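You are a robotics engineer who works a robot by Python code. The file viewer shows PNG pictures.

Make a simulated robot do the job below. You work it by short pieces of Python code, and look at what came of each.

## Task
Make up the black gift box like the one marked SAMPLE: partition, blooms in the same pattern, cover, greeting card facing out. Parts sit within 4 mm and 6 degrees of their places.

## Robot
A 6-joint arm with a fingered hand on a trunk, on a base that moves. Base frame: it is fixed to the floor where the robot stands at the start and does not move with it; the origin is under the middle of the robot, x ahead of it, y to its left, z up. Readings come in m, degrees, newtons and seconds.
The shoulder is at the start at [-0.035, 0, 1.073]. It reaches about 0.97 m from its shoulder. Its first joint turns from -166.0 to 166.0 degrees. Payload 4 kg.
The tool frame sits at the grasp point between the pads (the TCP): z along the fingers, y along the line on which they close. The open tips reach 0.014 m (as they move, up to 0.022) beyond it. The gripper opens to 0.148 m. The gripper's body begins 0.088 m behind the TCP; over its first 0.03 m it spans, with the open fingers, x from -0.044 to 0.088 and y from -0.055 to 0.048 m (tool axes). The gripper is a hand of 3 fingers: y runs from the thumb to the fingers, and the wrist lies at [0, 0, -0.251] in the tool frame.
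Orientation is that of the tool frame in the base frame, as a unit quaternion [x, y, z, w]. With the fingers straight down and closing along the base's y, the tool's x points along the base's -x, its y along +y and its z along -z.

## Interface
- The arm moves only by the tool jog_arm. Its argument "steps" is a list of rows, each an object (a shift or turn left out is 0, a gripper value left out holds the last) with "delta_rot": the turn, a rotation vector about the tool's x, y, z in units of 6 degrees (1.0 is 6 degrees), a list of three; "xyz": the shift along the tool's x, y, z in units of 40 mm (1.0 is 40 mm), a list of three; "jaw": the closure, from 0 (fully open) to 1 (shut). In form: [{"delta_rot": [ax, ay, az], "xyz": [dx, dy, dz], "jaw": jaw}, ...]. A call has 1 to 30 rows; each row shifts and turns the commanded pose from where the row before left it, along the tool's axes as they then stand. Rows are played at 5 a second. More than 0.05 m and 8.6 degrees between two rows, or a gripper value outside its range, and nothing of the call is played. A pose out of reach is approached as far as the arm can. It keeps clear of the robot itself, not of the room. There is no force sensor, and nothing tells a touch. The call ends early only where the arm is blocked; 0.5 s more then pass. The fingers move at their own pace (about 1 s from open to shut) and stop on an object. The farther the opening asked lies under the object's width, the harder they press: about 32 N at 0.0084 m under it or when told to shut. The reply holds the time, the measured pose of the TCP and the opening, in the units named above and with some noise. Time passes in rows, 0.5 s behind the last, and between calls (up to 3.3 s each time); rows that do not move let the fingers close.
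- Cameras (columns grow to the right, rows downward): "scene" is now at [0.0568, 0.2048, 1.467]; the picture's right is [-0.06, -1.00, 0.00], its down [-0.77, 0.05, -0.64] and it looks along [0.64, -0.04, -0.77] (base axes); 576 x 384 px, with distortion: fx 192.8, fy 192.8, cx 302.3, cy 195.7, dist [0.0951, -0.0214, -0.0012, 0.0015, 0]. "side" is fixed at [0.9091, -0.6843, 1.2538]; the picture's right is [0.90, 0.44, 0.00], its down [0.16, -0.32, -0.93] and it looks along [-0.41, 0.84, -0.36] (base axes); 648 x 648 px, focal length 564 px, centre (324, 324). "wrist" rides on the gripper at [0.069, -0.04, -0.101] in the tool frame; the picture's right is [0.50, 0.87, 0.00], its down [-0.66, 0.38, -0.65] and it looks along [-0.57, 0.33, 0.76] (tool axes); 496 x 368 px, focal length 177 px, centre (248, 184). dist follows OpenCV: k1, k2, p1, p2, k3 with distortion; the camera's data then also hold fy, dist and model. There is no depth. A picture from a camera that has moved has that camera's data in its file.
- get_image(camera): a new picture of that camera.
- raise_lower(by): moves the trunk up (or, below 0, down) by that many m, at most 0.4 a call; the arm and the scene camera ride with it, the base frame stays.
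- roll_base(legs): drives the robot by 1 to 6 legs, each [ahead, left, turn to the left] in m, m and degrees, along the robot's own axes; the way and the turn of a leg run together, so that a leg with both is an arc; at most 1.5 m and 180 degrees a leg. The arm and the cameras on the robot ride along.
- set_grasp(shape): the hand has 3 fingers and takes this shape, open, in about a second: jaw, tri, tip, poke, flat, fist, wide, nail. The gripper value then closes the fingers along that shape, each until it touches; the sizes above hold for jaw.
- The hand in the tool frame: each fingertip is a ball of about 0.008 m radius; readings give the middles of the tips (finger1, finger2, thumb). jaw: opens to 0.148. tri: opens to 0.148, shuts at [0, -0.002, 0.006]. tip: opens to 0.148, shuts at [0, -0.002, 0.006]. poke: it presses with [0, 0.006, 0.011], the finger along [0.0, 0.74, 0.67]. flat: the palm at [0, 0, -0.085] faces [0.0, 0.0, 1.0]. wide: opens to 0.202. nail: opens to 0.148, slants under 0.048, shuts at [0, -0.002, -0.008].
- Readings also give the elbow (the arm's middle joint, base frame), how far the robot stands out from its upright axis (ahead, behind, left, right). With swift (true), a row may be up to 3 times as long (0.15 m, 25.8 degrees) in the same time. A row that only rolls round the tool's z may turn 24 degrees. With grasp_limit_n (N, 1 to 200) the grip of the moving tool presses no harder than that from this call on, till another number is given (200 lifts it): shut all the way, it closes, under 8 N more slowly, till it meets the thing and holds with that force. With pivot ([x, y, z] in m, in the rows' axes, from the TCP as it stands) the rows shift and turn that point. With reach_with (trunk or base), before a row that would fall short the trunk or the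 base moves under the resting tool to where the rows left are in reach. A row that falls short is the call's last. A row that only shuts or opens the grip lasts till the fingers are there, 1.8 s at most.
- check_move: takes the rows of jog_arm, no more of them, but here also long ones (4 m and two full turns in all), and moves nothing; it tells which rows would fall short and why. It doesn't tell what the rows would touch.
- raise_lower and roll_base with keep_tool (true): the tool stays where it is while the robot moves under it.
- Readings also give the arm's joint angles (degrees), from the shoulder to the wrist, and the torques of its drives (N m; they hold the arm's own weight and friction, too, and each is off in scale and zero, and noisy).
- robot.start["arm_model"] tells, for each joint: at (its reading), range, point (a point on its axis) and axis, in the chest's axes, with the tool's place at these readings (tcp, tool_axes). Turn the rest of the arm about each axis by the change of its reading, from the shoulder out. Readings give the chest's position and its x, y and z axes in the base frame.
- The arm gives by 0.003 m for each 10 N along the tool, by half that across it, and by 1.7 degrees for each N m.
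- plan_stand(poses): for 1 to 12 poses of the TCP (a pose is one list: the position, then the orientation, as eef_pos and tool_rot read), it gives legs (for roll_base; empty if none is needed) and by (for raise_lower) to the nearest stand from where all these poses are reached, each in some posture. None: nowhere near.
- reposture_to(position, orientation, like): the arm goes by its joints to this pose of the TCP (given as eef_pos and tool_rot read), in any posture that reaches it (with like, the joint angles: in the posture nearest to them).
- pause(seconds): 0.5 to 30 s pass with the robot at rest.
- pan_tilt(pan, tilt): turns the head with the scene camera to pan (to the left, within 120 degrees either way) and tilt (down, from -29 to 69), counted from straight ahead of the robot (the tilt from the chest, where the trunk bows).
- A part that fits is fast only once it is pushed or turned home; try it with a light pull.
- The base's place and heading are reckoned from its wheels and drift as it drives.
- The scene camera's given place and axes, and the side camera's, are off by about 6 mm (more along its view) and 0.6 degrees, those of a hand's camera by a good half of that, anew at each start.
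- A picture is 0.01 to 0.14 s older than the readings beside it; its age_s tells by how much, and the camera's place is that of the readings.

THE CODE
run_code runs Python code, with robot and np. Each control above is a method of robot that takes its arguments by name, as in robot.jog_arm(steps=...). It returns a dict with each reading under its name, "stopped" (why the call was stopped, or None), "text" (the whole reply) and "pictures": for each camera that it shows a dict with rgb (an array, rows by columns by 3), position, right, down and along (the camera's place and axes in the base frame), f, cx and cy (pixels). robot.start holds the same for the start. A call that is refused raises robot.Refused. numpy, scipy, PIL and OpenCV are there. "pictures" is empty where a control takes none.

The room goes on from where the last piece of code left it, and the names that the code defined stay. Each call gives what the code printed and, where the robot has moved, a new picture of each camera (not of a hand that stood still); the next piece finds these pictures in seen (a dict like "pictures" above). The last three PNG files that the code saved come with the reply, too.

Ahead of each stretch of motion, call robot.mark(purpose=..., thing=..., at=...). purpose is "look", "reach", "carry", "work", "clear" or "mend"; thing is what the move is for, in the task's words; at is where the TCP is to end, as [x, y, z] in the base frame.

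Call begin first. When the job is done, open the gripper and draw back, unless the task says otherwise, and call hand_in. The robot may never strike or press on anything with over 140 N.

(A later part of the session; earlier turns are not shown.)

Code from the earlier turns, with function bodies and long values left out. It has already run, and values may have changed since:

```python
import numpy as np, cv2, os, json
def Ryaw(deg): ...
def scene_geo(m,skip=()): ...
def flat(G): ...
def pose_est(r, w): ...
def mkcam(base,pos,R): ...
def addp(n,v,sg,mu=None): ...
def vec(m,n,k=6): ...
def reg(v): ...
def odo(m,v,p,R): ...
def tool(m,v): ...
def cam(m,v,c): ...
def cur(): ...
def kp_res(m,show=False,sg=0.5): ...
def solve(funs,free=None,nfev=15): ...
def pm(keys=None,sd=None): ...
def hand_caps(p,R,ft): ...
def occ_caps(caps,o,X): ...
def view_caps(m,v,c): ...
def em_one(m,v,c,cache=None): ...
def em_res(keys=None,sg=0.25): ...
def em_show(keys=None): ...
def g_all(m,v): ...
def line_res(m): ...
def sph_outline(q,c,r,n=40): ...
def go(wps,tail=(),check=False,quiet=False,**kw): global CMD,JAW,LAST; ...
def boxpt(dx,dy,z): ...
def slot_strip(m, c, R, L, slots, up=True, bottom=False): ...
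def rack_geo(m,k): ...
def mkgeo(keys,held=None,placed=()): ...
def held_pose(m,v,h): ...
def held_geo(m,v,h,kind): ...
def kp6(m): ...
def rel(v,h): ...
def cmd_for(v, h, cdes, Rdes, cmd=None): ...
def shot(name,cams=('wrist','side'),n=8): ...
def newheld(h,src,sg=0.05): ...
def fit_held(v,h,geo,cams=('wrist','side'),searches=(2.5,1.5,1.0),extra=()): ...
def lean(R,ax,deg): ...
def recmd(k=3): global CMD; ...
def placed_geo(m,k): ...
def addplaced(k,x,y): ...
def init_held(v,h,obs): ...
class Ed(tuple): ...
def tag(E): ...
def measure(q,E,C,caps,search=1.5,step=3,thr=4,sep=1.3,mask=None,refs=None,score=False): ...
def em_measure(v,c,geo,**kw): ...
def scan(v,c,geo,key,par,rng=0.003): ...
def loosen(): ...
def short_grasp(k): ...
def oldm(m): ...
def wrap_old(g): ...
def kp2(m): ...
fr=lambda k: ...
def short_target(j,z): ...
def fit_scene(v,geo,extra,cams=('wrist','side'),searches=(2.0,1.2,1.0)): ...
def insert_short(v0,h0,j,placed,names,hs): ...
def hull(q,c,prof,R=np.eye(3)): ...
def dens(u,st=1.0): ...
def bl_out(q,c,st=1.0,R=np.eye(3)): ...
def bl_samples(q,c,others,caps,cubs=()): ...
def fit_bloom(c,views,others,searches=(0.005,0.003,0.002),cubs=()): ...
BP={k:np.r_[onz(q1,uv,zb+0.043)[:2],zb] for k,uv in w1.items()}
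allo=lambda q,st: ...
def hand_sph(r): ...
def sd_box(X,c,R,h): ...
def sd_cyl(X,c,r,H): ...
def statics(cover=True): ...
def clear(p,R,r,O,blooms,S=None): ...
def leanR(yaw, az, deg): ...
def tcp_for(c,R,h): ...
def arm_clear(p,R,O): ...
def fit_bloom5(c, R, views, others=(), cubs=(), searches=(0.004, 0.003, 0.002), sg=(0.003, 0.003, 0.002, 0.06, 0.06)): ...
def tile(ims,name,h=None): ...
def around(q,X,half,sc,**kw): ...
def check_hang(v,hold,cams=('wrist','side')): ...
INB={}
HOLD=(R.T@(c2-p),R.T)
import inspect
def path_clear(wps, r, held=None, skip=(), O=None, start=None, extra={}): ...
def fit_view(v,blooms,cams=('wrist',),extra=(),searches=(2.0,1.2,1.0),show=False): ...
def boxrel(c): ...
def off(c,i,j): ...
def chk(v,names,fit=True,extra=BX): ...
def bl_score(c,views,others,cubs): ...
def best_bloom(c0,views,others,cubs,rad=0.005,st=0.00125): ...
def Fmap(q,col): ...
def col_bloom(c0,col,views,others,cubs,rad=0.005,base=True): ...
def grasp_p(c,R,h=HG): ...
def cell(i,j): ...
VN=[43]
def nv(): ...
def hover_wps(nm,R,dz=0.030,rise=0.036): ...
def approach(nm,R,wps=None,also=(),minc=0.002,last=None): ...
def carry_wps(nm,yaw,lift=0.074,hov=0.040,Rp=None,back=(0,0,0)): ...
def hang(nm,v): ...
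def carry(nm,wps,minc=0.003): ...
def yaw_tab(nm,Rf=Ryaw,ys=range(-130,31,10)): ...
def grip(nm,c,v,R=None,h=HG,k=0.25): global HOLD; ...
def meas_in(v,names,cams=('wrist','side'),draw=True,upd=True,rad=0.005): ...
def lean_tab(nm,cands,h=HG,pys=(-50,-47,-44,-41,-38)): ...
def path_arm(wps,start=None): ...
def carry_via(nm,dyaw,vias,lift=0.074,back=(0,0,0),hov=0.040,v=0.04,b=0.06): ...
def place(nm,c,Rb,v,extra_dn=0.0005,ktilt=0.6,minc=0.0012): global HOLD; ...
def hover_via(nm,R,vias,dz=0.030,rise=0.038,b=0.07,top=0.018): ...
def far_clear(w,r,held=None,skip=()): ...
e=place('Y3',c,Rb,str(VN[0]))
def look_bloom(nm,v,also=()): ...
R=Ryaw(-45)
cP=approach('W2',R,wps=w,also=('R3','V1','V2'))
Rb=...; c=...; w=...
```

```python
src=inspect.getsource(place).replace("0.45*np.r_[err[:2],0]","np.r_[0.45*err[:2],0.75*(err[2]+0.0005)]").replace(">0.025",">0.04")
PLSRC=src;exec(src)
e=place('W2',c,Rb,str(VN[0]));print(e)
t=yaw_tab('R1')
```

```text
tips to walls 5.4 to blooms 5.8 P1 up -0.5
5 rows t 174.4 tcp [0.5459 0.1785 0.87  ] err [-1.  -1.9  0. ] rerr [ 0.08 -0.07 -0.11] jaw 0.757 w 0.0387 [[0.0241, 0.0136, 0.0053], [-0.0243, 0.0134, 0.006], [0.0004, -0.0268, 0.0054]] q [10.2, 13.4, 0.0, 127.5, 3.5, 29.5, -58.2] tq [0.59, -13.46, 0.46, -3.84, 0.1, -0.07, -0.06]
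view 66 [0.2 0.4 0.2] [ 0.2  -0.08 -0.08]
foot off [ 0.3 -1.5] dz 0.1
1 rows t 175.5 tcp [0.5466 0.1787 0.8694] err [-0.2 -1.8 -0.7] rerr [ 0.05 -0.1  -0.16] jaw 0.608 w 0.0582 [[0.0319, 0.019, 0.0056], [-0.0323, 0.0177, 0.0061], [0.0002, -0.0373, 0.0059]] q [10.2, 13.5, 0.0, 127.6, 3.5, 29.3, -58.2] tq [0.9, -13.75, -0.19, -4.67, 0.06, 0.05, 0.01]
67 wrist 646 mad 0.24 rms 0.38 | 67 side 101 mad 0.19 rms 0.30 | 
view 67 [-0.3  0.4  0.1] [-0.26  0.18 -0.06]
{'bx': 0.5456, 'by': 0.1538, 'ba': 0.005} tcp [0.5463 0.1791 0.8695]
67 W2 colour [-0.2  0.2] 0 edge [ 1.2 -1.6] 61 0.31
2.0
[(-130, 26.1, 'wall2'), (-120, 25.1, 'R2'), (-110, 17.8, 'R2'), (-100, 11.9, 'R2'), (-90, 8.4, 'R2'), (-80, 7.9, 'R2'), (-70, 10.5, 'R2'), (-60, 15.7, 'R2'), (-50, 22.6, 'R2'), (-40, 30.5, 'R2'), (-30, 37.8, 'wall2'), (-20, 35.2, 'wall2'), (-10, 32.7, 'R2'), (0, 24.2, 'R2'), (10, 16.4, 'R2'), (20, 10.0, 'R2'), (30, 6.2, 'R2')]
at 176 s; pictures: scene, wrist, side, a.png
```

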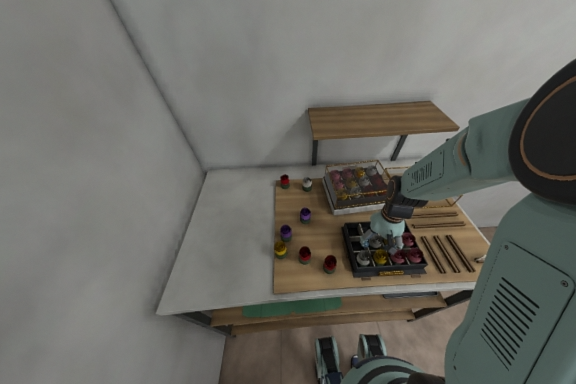

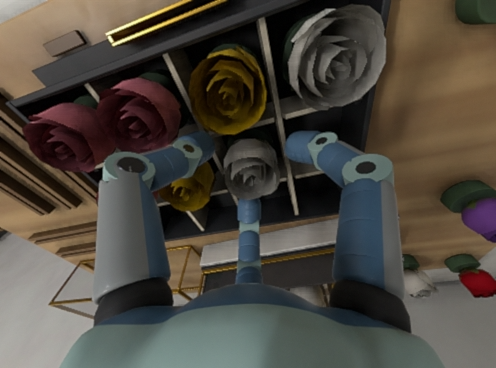

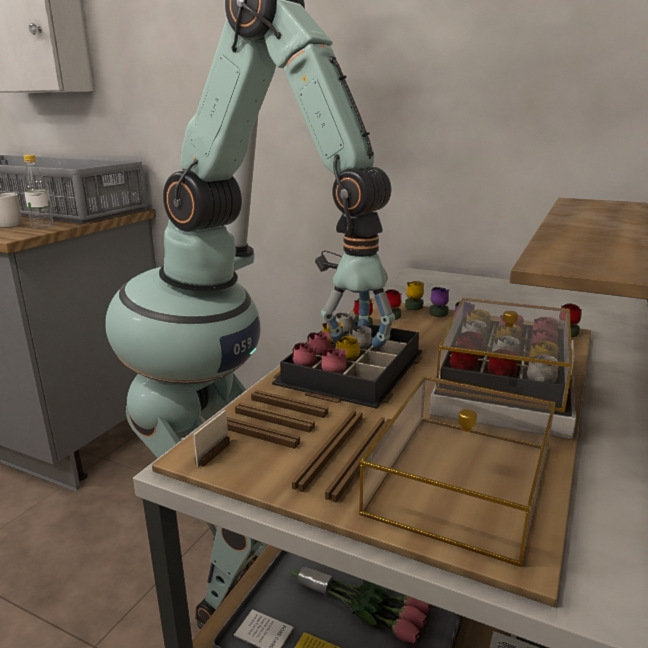

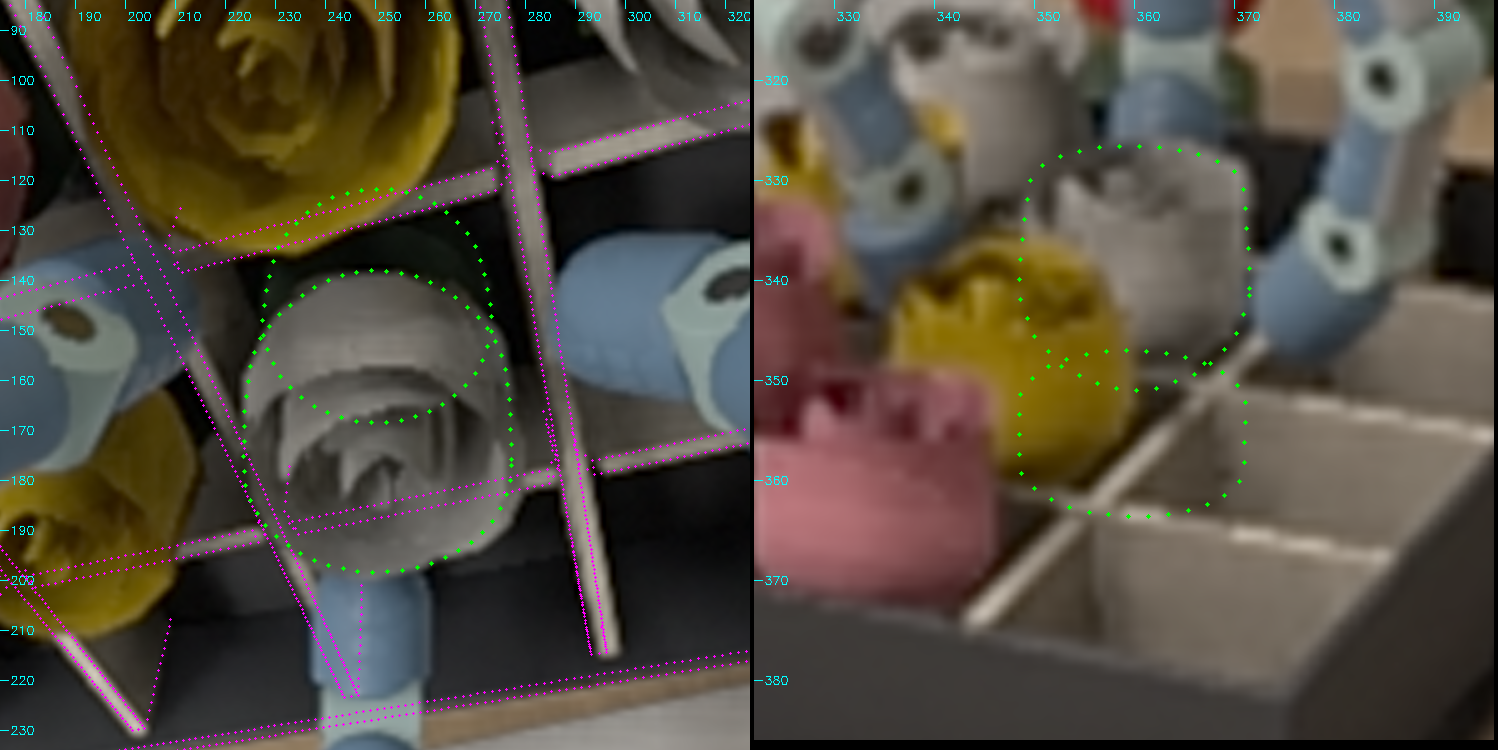

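```python
R=Ryaw(-45);w=hover_via('R1',R,[]);go(w,check=True)
cP=approach('R1',R,wps=w,also=('R2',))
```

```text
10 every row is in reach
fingertips at the last pose, as now bent (base frame): [[0.474, 0.381, 0.888], [0.519, 0.335, 0.888], [0.457, 0.319, 0.888]]
(10, (np.float64(0.0053), 'S0', 0), (9, None, None))
10 rows t 177.9 tcp [0.483  0.345  0.8946] err [-1.2  0.1 -0.7] rerr [-0.11 -0.08 -0.2 ] jaw 0.608 w 0.058 [[0.0319, 0.019, 0.0056], [-0.0323, 0.0177, 0.0061], [0.0002, -0.0373, 0.0059]] q [-18.6, 4.6, 0.0, 136.5, -6.4, 29.7, -21.2] tq [0.37, -10.69, 0.05, -4.15, 0.16, -0.08, -0.09]
R2 [0.5184 0.4257 0.8103] [-0.4  0.5  0. ] 22 0.16
R1 [0.4826 0.3462 0.8103] [-0.6  0.2  0. ] 56 0.15
at 178 s; pictures: scene, wrist, side, a.png
```

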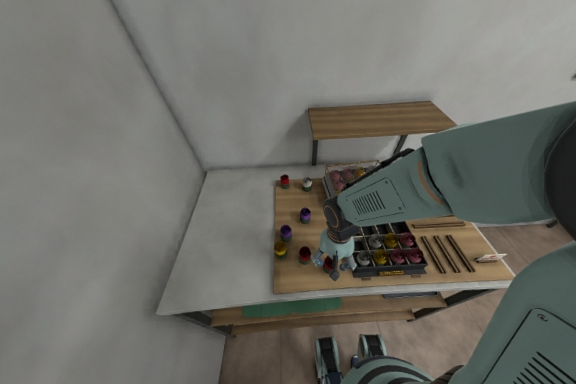

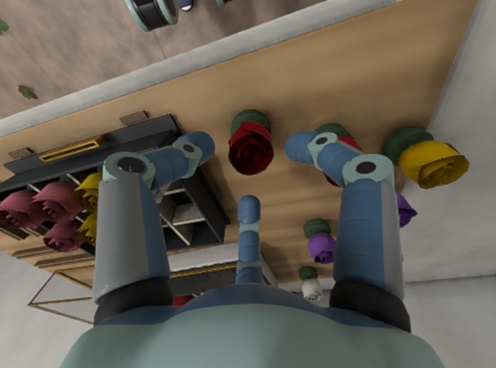

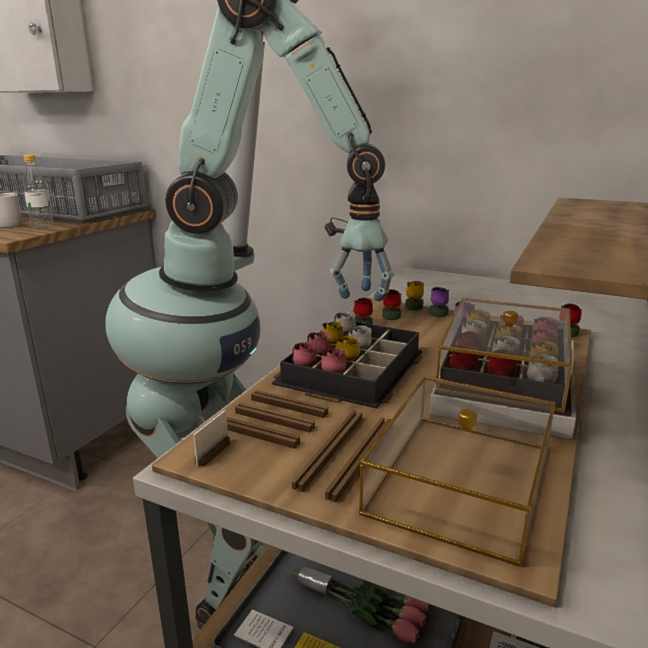

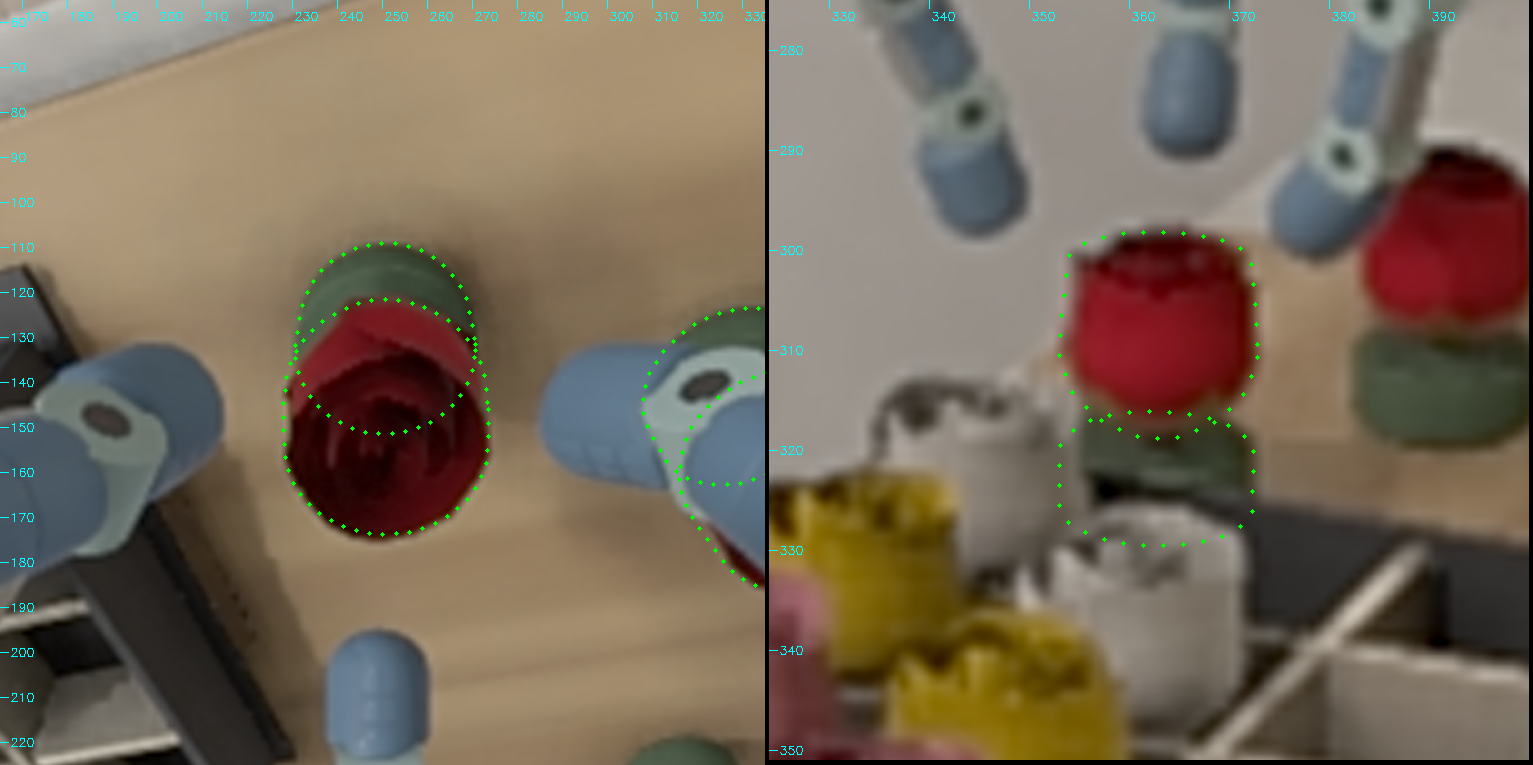

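```python
if grip('R1',cP,str(VN[0]),k=0.4,h=0.0495):
    w=carry_via('R1',0,[]);c,Rb=carry('R1',w)
```

```text
5 rows t 180.4 tcp [0.4832 0.3449 0.8654] err [-0.8 -0.3 -0.7] rerr [ 0.   -0.12 -0.18] jaw 0.757 w 0.0409 [[0.0234, 0.0133, 0.0048], [-0.0228, 0.0133, 0.005], [0.0001, -0.0273, 0.0051]] q [-18.3, 9.2, 0.0, 137.4, -7.5, 24.2, -20.3] tq [-0.37, -11.59, 0.19, -3.74, 0.02, 0.0, -0.01]
foot in tool [0.0015 0.0004 0.0551] radii [0.0269, 0.0264, 0.0273]
(11, (np.float64(0.028399999999999998), 'W2', 10), (np.float64(0.0067), 'wall2', 10))
11 rows t 182.9 tcp [0.5469 0.2346 0.9086] err [ 0.7 -0.6 -2.3] rerr [ 0.04 -0.02 -0.13] jaw 0.757 w 0.0396 [[0.0234, 0.0128, 0.0063], [-0.0232, 0.0143, 0.0047], [0.0003, -0.0265, 0.0059]] q [1.6, 7.6, 0.0, 127.2, 0.5, 35.4, -47.1] tq [0.64, -12.98, -0.36, -4.35, -0.05, -0.09, 0.0]
69 wrist 632 mad 0.25 rms 0.45 | 69 side 122 mad 0.22 rms 0.32 | 
view 69 [0.1 0.3 0.9] [-0.05  0.05 -0.05]
{'bx': 0.5455, 'by': 0.154, 'ba': 0.0056}
foot [0.5463 0.2354 0.8545] axis [1.7 0. ] [48, 41] in tool [ 0.0008 -0.0001  0.055 ]
foot off [ 1.2 -1.1] head off [ 2.6 -1.1]
at 183 s; pictures: scene, wrist, side, a.png
```

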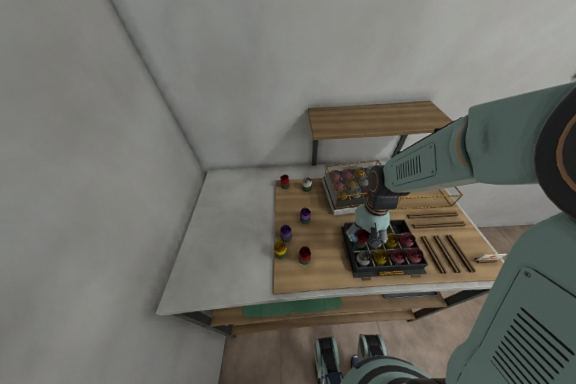

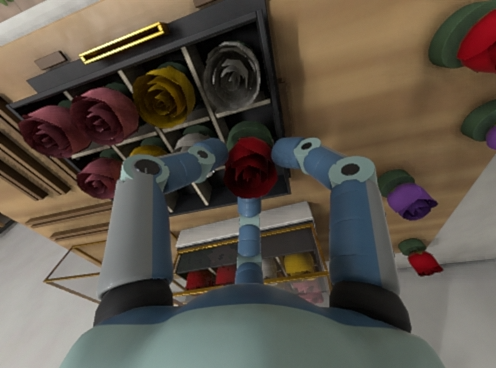

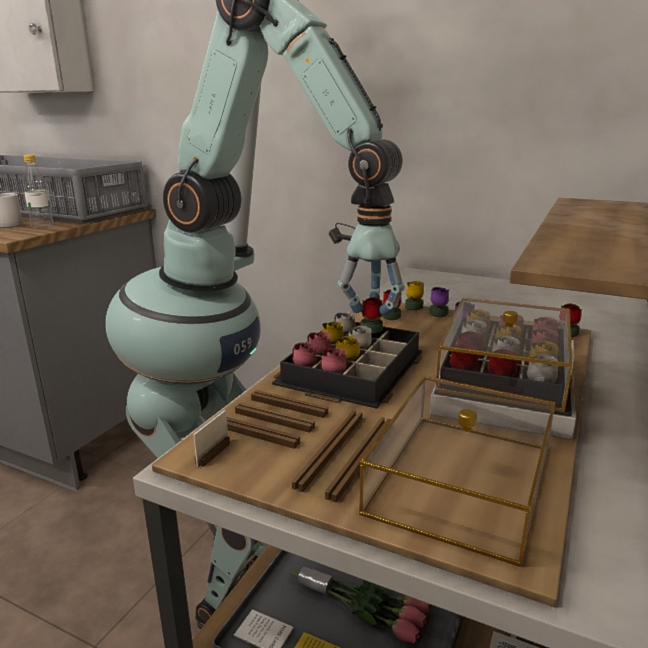

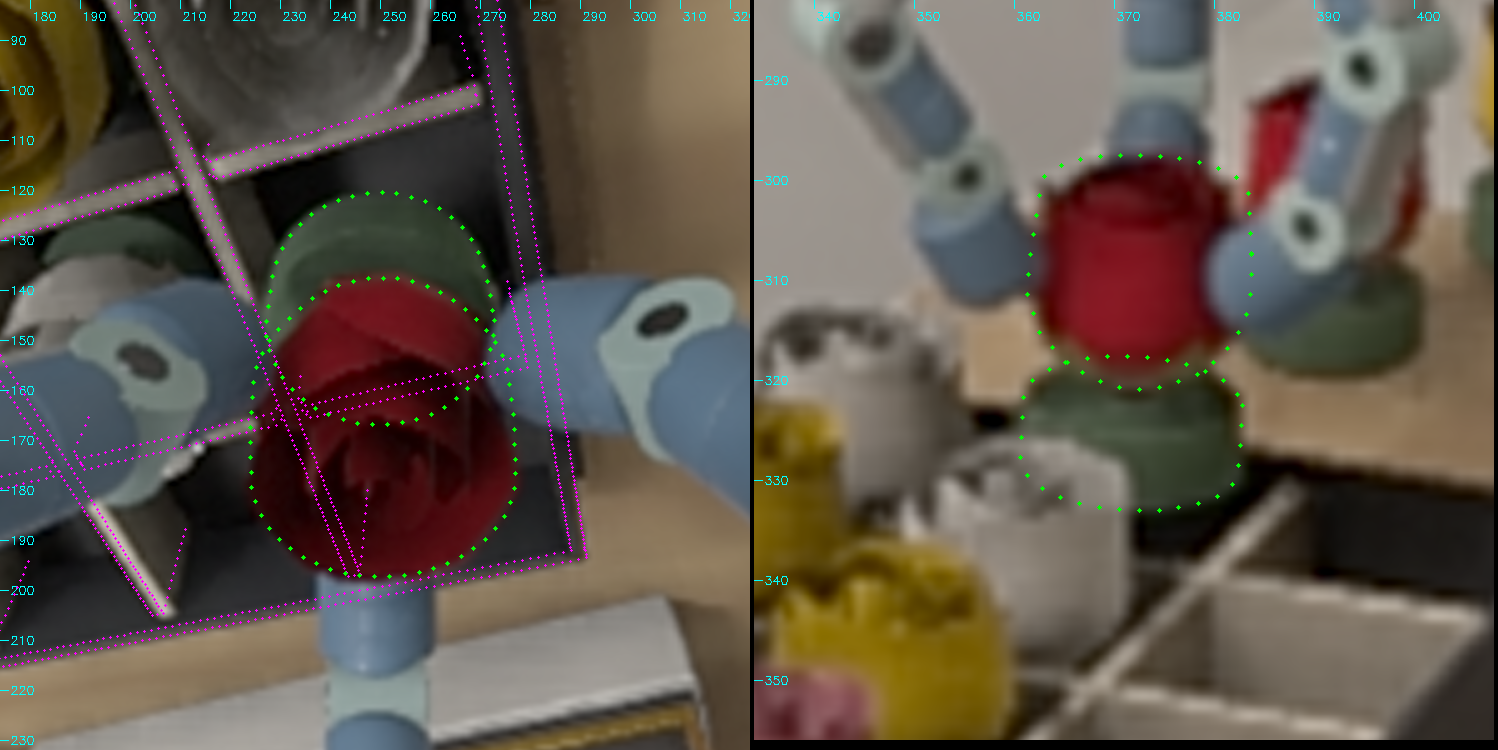

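```python
e=place('R1',c,Rb,str(VN[0]),extra_dn=0.0002);print(e)
t=yaw_tab('Y1')
```

```text
tips to walls 2.8 to blooms 5.4 Y2 up -0.2
5 rows t 184.2 tcp [0.5448 0.2366 0.8701] err [-0.3  0.5 -0.6] rerr [-0.07 -0.11 -0.2 ] jaw 0.757 w 0.0402 [[0.0232, 0.0138, 0.0048], [-0.0244, 0.0136, 0.0063], [0.0003, -0.0265, 0.0059]] q [1.3, 12.5, 0.0, 128.9, 0.4, 28.7, -46.8] tq [0.76, -12.67, 0.19, -3.62, 0.05, 0.03, -0.03]
view 70 [-0.1 -0.1  0.3] [-0.08  0.16 -0.08]
foot off [-0.9  0.3] dz -0.4
1 rows t 185.4 tcp [0.5443 0.2363 0.8697] err [-0.8  0.3 -1. ] rerr [-0.07 -0.08 -0.17] jaw 0.608 w 0.0587 [[0.0331, 0.019, 0.0055], [-0.032, 0.018, 0.0064], [0.0005, -0.0376, 0.0067]] q [1.3, 12.5, 0.0, 129.0, 0.4, 28.7, -46.9] tq [0.7, -12.94, 0.0, -3.89, 0.12, 0.05, -0.01]
71 wrist 554 mad 0.43 rms 0.48 | 71 side 117 mad 0.22 rms 0.34 | 
view 71 [-0.  -0.   0.3] [-0.07  0.07 -0.11]
{'bx': 0.5454, 'by': 0.1543, 'ba': 0.0059} tcp [0.5443 0.2363 0.87  ]
71 R1 colour [0.9 0.1] 0.44 edge [ 0.6 -0.4] 61 0.29
0.7211102550927979
[(-130, 5.2, 'R2'), (-120, 9.0, 'R2'), (-110, 15.3, 'R2'), (-100, 22.7, 'V1'), (-90, 14.8, 'V1'), (-80, 6.2, 'V1'), (-70, -1.4, 'V1'), (-60, -6.9, 'V1'), (-50, -8.8, 'V1'), (-40, -8.1, 'V1'), (-30, -5.3, 'V1'), (-20, 1.2, 'V1'), (-10, 9.3, 'V1'), (0, 17.2, 'R2'), (10, 22.3, 'R2'), (20, 20.6, 'V1'), (30, 13.6, 'V1')]
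at 185 s; pictures: scene, wrist, side, a.png
```

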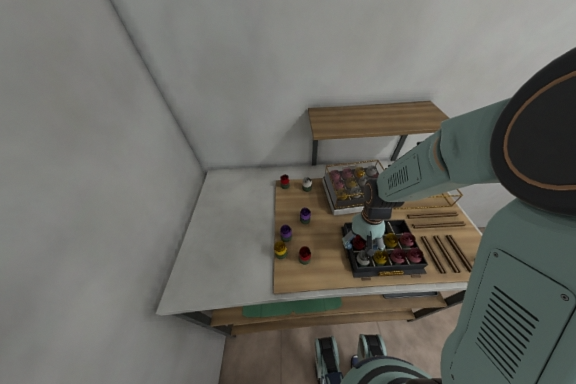

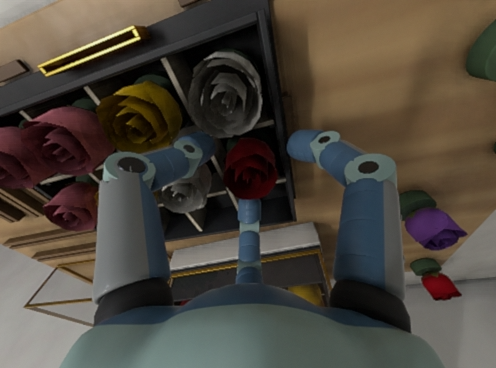

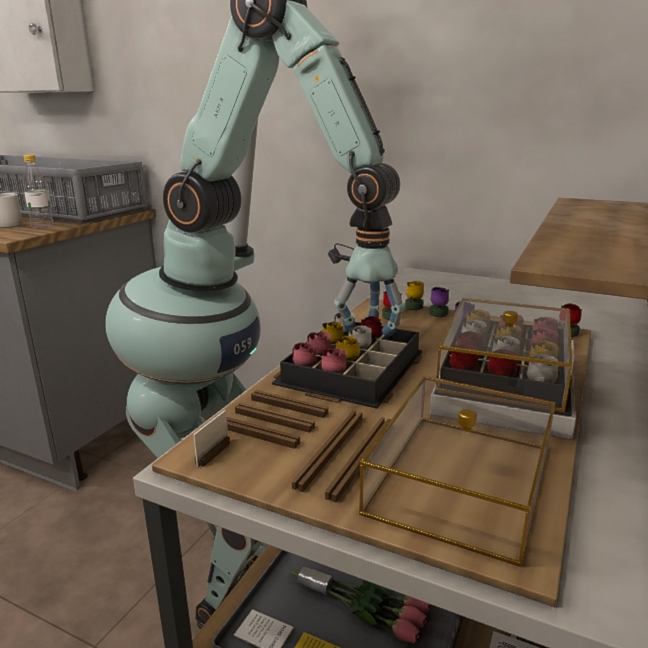

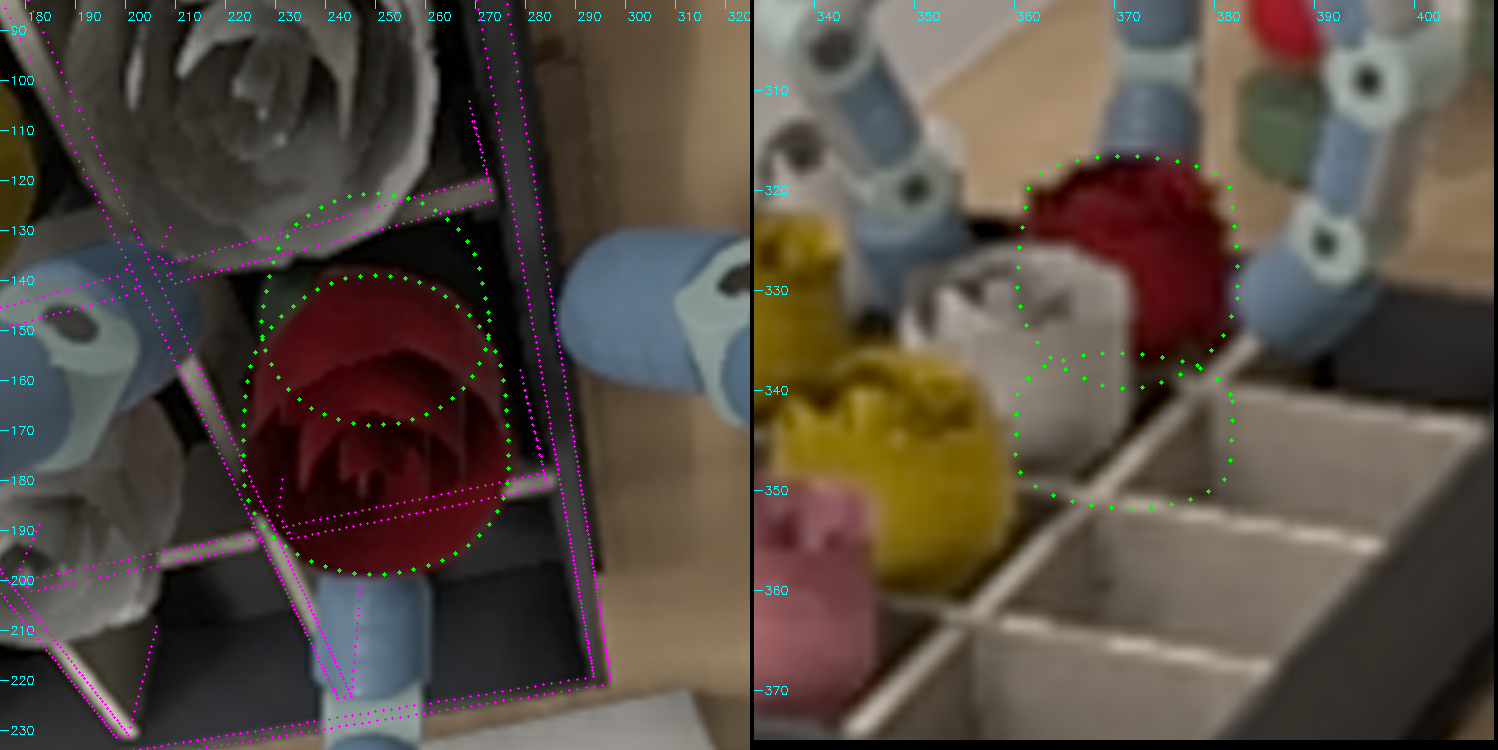

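```python
R=Ryaw(-3);w=hover_via('Y1',R,[])
cP=approach('Y1',R,wps=w,also=('R2','V1'),minc=0.001)
```

```text
(12, (np.float64(0.0038), 'wall2', 0), (9, None, None))
12 rows t 188.2 tcp [0.5443 0.5076 0.8945] err [-1.2  0.5 -0.8] rerr [-0.02  0.11 -0.34] jaw 0.608 w 0.0587 [[0.0331, 0.019, 0.0055], [-0.032, 0.018, 0.0064], [0.0005, -0.0376, 0.0067]] q [-36.3, 19.9, 0.0, 112.3, -8.8, 40.3, -44.4] tq [-1.1, -15.89, -0.07, -5.01, 0.16, -0.1, -0.03]
R2 [0.5183 0.4261 0.8103] [-0.5  0.9  0. ] 56 0.27
V1 [0.6072 0.4883 0.8103] [-0.1  1.1  0. ] 39 0.36
Y1 [0.5434 0.5081 0.8103] [-0.8  0.8  0. ] 56 0.29
at 188 s; pictures: scene, wrist, side, a.png
```

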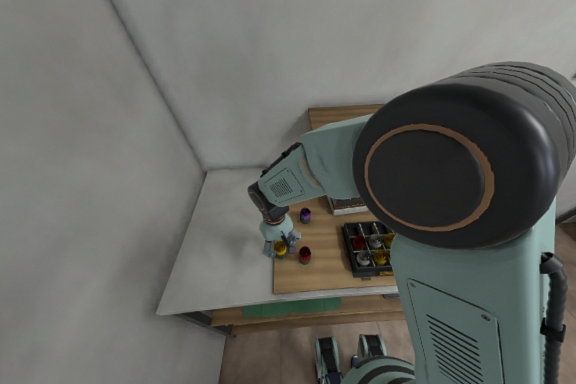

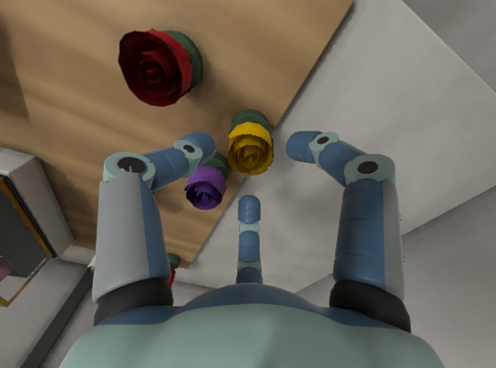

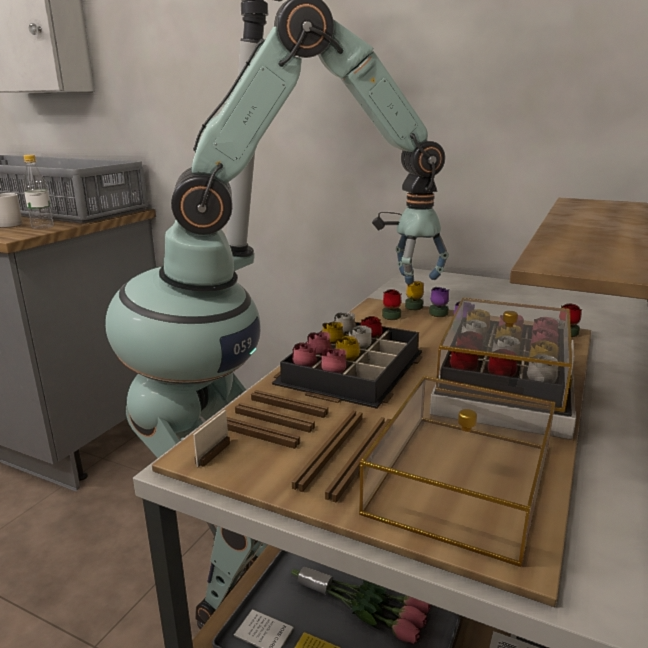

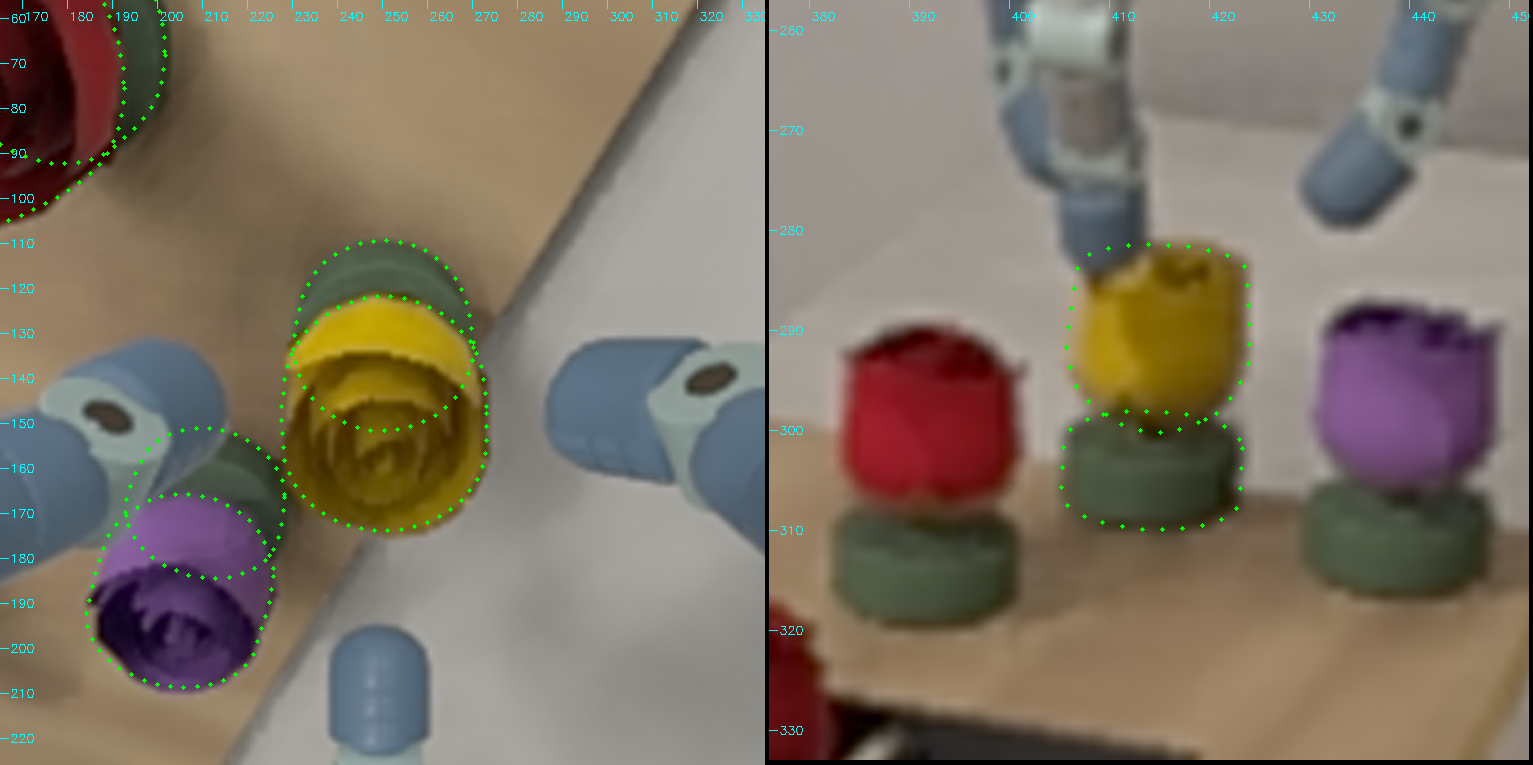

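```python
if grip('Y1',cP,str(VN[0]),k=0.4,h=0.0495):
    w=carry_via('Y1',-41,[],lift=0.077);fc=far_clear(w,0.027,HOLD,('Y1',));print(fc)
    if min(fc[1][0],fc[2][0])>0.012: c,Rb=carry('Y1',w)
```

```text
5 rows t 190.6 tcp [0.5446 0.5075 0.8651] err [-0.6 -0.3 -0.9] rerr [ 0.01  0.1  -0.29] jaw 0.757 w 0.0419 [[0.0236, 0.0138, 0.0046], [-0.024, 0.0141, 0.0049], [-0.0001, -0.0278, 0.0046]] q [-35.9, 23.1, 0.0, 113.1, -9.5, 36.3, -43.8] tq [-0.86, -16.67, 0.42, -4.82, 0.06, 0.07, 0.0]
foot in tool [0.0012 0.0005 0.0549] radii [0.0273, 0.0278, 0.0278]
(19, (np.float64(0.0593), 'sample', 18), (np.float64(0.0832), 'V2', 7))
(19, (np.float64(0.0161), 'V1', 0), (np.float64(0.0067), 'wall0', 18))
19 rows t 194.7 tcp [0.601  0.0713 0.9091] err [-0.7  0.2 -1.6] rerr [-0.09  0.01  0.2 ] jaw 0.757 w 0.0406 [[0.0243, 0.0153, 0.0053], [-0.0242, 0.0134, 0.0055], [0.0, -0.027, 0.0063]] q [22.7, 18.3, 0.0, 110.0, 5.4, 42.8, -72.9] tq [0.8, -16.36, -0.22, -4.95, -0.04, -0.11, 0.01]
73 wrist 701 mad 0.34 rms 0.44 | 73 side 79 mad 0.17 rms 0.30 | 
view 73 [ 0.7 -0.  -1.4] [-0.15  0.07 -0.1 ]
{'bx': 0.5454, 'by': 0.1541, 'ba': 0.0074}
foot [0.6005 0.0718 0.8543] axis [1.8 0.3] [52, 55] in tool [ 0.0014 -0.0002  0.0534]
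foot off [-0.6 -0.2] head off [0.8 0.1]
at 195 s; pictures: scene, wrist, side, a.png
```

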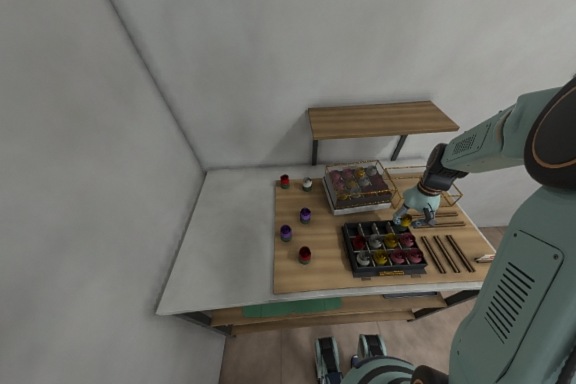

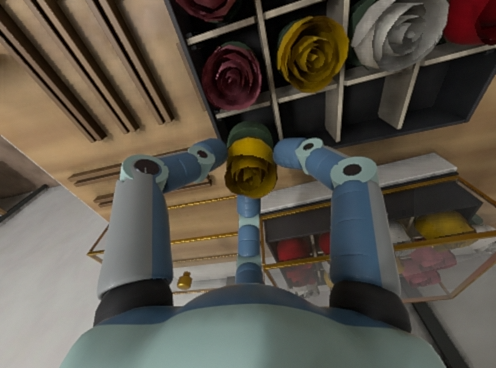

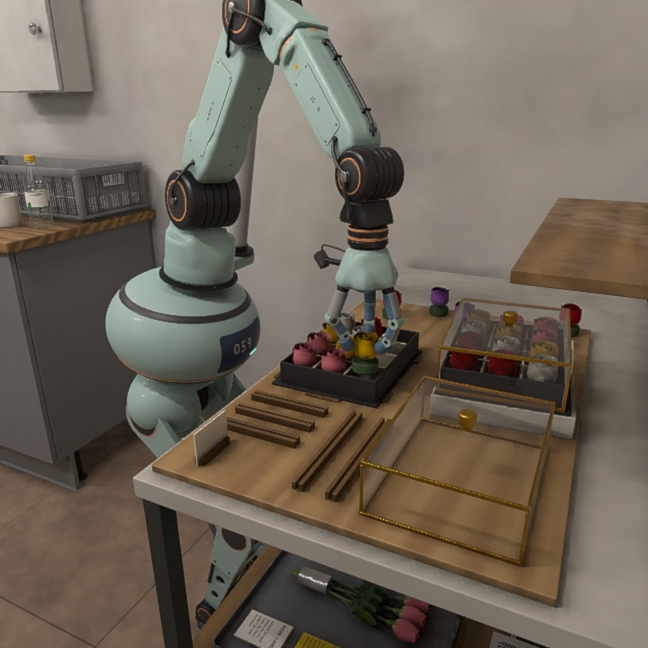

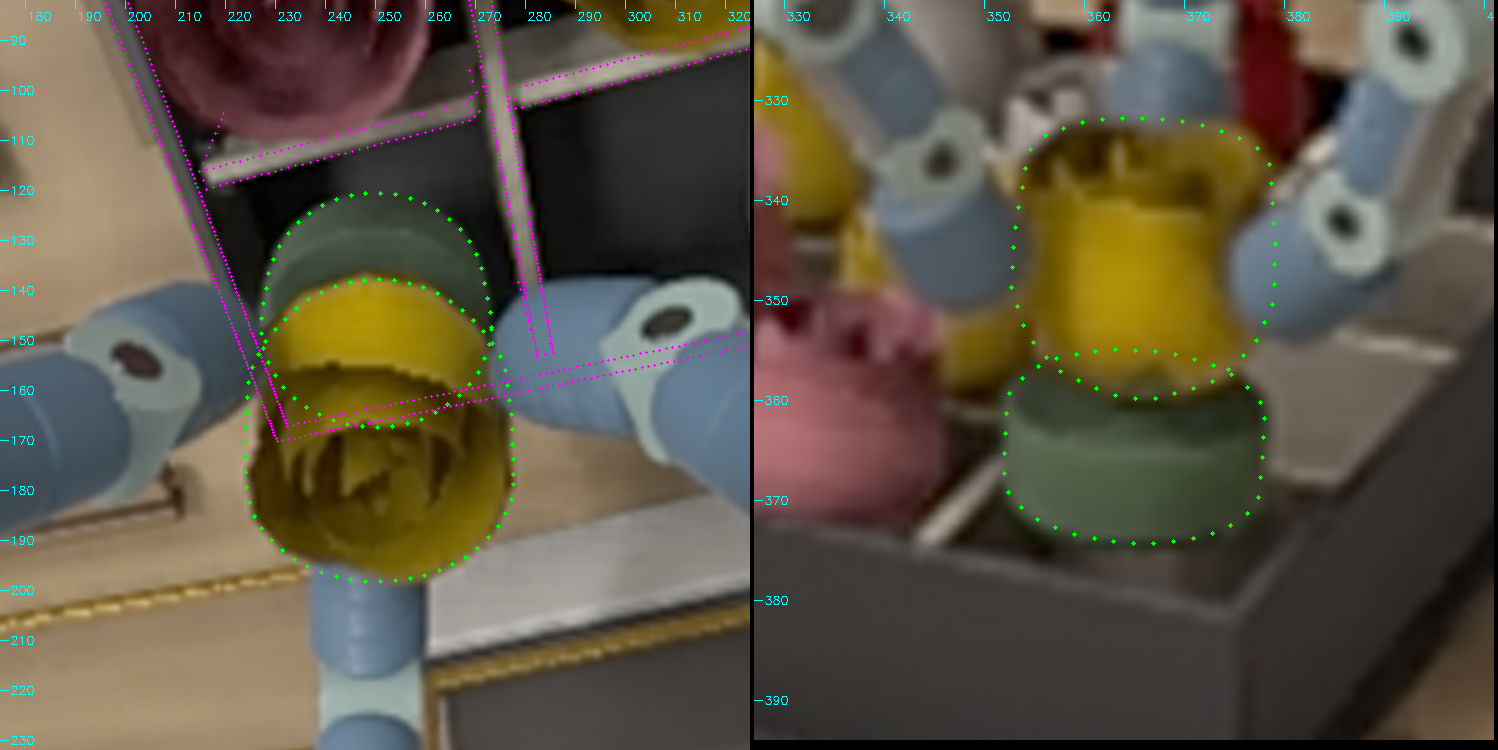

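```python
PLSRC=PLSRC.replace("err=LOG[-1][1]-CMD[0]","err=LOG[-1][1]-CMD[0];z0=V[v]['pose'][0][2]+(V[v]['pose'][1]@Rm.T@(c-pm_))[2]").replace("dz=f[2]-0.8158-max(up,0)","dz=c[2]+(V[v2]['pose'][0][2]+(V[v2]['pose'][1]@Rm.T@(c-pm_))[2]-z0)-0.8158-max(up,0)")
exec(PLSRC)
e=place('Y1',c,Rb,str(VN[0]),extra_dn=0.0,minc=0.0008);print(e)
lean_tab('W3',[(y,az,dg) for y in(5,20,35) for az,dg in((105,13),(120,13),(135,13),(105,16),(120,16),(135,16))],pys=(-47,-44,-41))
```

```text
tips to walls 1.2 to blooms 8.2 P2 up -0.0
5 rows t 196.1 tcp [0.6014 0.0695 0.8708] err [-0.3 -1.8 -0.5] rerr [-0.1  -0.05  0.18] jaw 0.757 w 0.0387 [[0.0244, 0.0138, 0.0059], [-0.0233, 0.0135, 0.0057], [-0.0013, -0.029, 0.0058]] q [22.5, 22.4, 0.0, 111.1, 6.0, 37.5, -73.5] tq [0.85, -15.85, -0.56, -4.63, 0.05, 0.09, -0.04]
view 74 [-0.   0.2 -1.2] [ 0.03  0.05 -0.12]
foot off [-0.6 -1.6] dz 0.3
1 rows t 197.2 tcp [0.6011 0.0698 0.8703] err [-0.7 -1.5 -1. ] rerr [-0.09 -0.    0.19] jaw 0.608 w 0.0565 [[0.0323, 0.0187, 0.0066], [-0.0323, 0.0187, 0.0059], [0.0001, -0.0363, 0.0061]] q [22.5, 22.4, 0.0, 111.2, 6.0, 37.5, -73.5] tq [1.46, -16.76, -0.04, -5.21, 0.05, 0.01, -0.04]
75 wrist 575 mad 0.25 rms 0.43 | 75 side 55 mad 0.14 rms 0.24 | 
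view 75 [ 0.3  0.1 -1.2] [ 0.03  0.02 -0.1 ]
{'bx': 0.5456, 'by': 0.154, 'ba': 0.0077} tcp [0.6014 0.0698 0.8692]
75 Y1 colour [-0.6 -1.1] 0.46 edge [-0.1 -1.3] 64 0.22
1.3038404810405297
(5, 105, 13) pick 9.8 shelf arm 8.1 0.0 place [(-47, 2.0, 8.3), (-44, 2.0, 7.9), (-41, 1.7, 6.0)]
(5, 120, 13) pick 4.4 shelf arm 6.7 0.0 place [(-47, 0.8, 8.0), (-44, 0.6, 8.1), (-41, 0.4, 6.2)]
(5, 135, 13) pick -2.3 shelf arm 3.5 0.0 place [(-47, -0.0, 7.5), (-44, -0.3, 8.1), (-41, -0.5, 6.3)]
(5, 105, 16) pick 21.9 shelf arm 19.3 0.0 place [(-47, 1.0, 8.4), (-44, 0.8, 8.1), (-41, 0.5, 6.3)]
(5, 120, 16) pick 15.7 shelf arm 16.3 0.0 place [(-47, -0.6, 8.0), (-44, -0.9, 8.3), (-41, -1.1, 6.5)]
(5, 135, 16) pick 8.9 shelf arm 12.4 0.0 place [(-47, -1.7, 7.5), (-44, -2.0, 8.4), (-41, -2.2, 6.5)]
(20, 105, 13) pick 10.2 shelf arm 8.5 0.0 place [(-47, 0.3, 8.5), (-44, 0.7, 7.6), (-41, 1.0, 5.8)]
(20, 120, 13) pick 4.7 shelf arm 6.9 0.0 place [(-47, 2.0, 8.3), (-44, 2.0, 7.9), (-41, 1.7, 6.0)]
(20, 135, 13) pick -1.9 shelf arm 3.9 0.0 place [(-47, 0.8, 8.0), (-44, 0.6, 8.1), (-41, 0.4, 6.2)]
(20, 105, 16) pick 22.2 shelf arm 19.6 0.0 place [(-47, -0.7, 8.7), (-44, -0.3, 7.8), (-41, 0.1, 6.0)]
(20, 120, 16) pick 16.1 shelf arm 16.6 0.0 place [(-47, 1.0, 8.4), (-44, 0.8, 8.1), (-41, 0.5, 6.3)]
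(20, 135, 16) pick 9.2 shelf arm 12.8 0.0 place [(-47, -0.6, 8.0), (-44, -0.9, 8.3), (-41, -1.1, 6.5)]
(35, 105, 13) pick 10.5 shelf arm 8.8 0.0 place [(-47, -1.1, 8.7), (-44, -0.7, 7.4), (-41, -0.3, 5.5)]
(35, 120, 13) pick 5.0 shelf arm 7.2 0.0 place [(-47, 0.3, 8.5), (-44, 0.7, 7.6), (-41, 1.0, 5.8)]
(35, 135, 13) pick -1.6 shelf arm 4.2 0.0 place [(-47, 2.0, 8.3), (-44, 2.0, 7.9), (-41, 1.7, 6.0)]
(35, 105, 16) pick 13.1 R3 arm 19.9 0.0 place [(-47, -2.4, 9.0), (-44, -1.9, 7.3), (-41, -1.5, 5.5)]
(35, 120, 16) pick 15.1 R3 arm 17.0 0.0 place [(-47, -0.7, 8.7), (-44, -0.3, 7.8), (-41, 0.1, 6.0)]
(35, 135, 16) pick 9.5 shelf arm 13.2 0.0 place [(-47, 1.0, 8.4), (-44, 0.8, 8.1), (-41, 0.5, 6.3)]
at 197 s; pictures: scene, wrist, side, a.png
```

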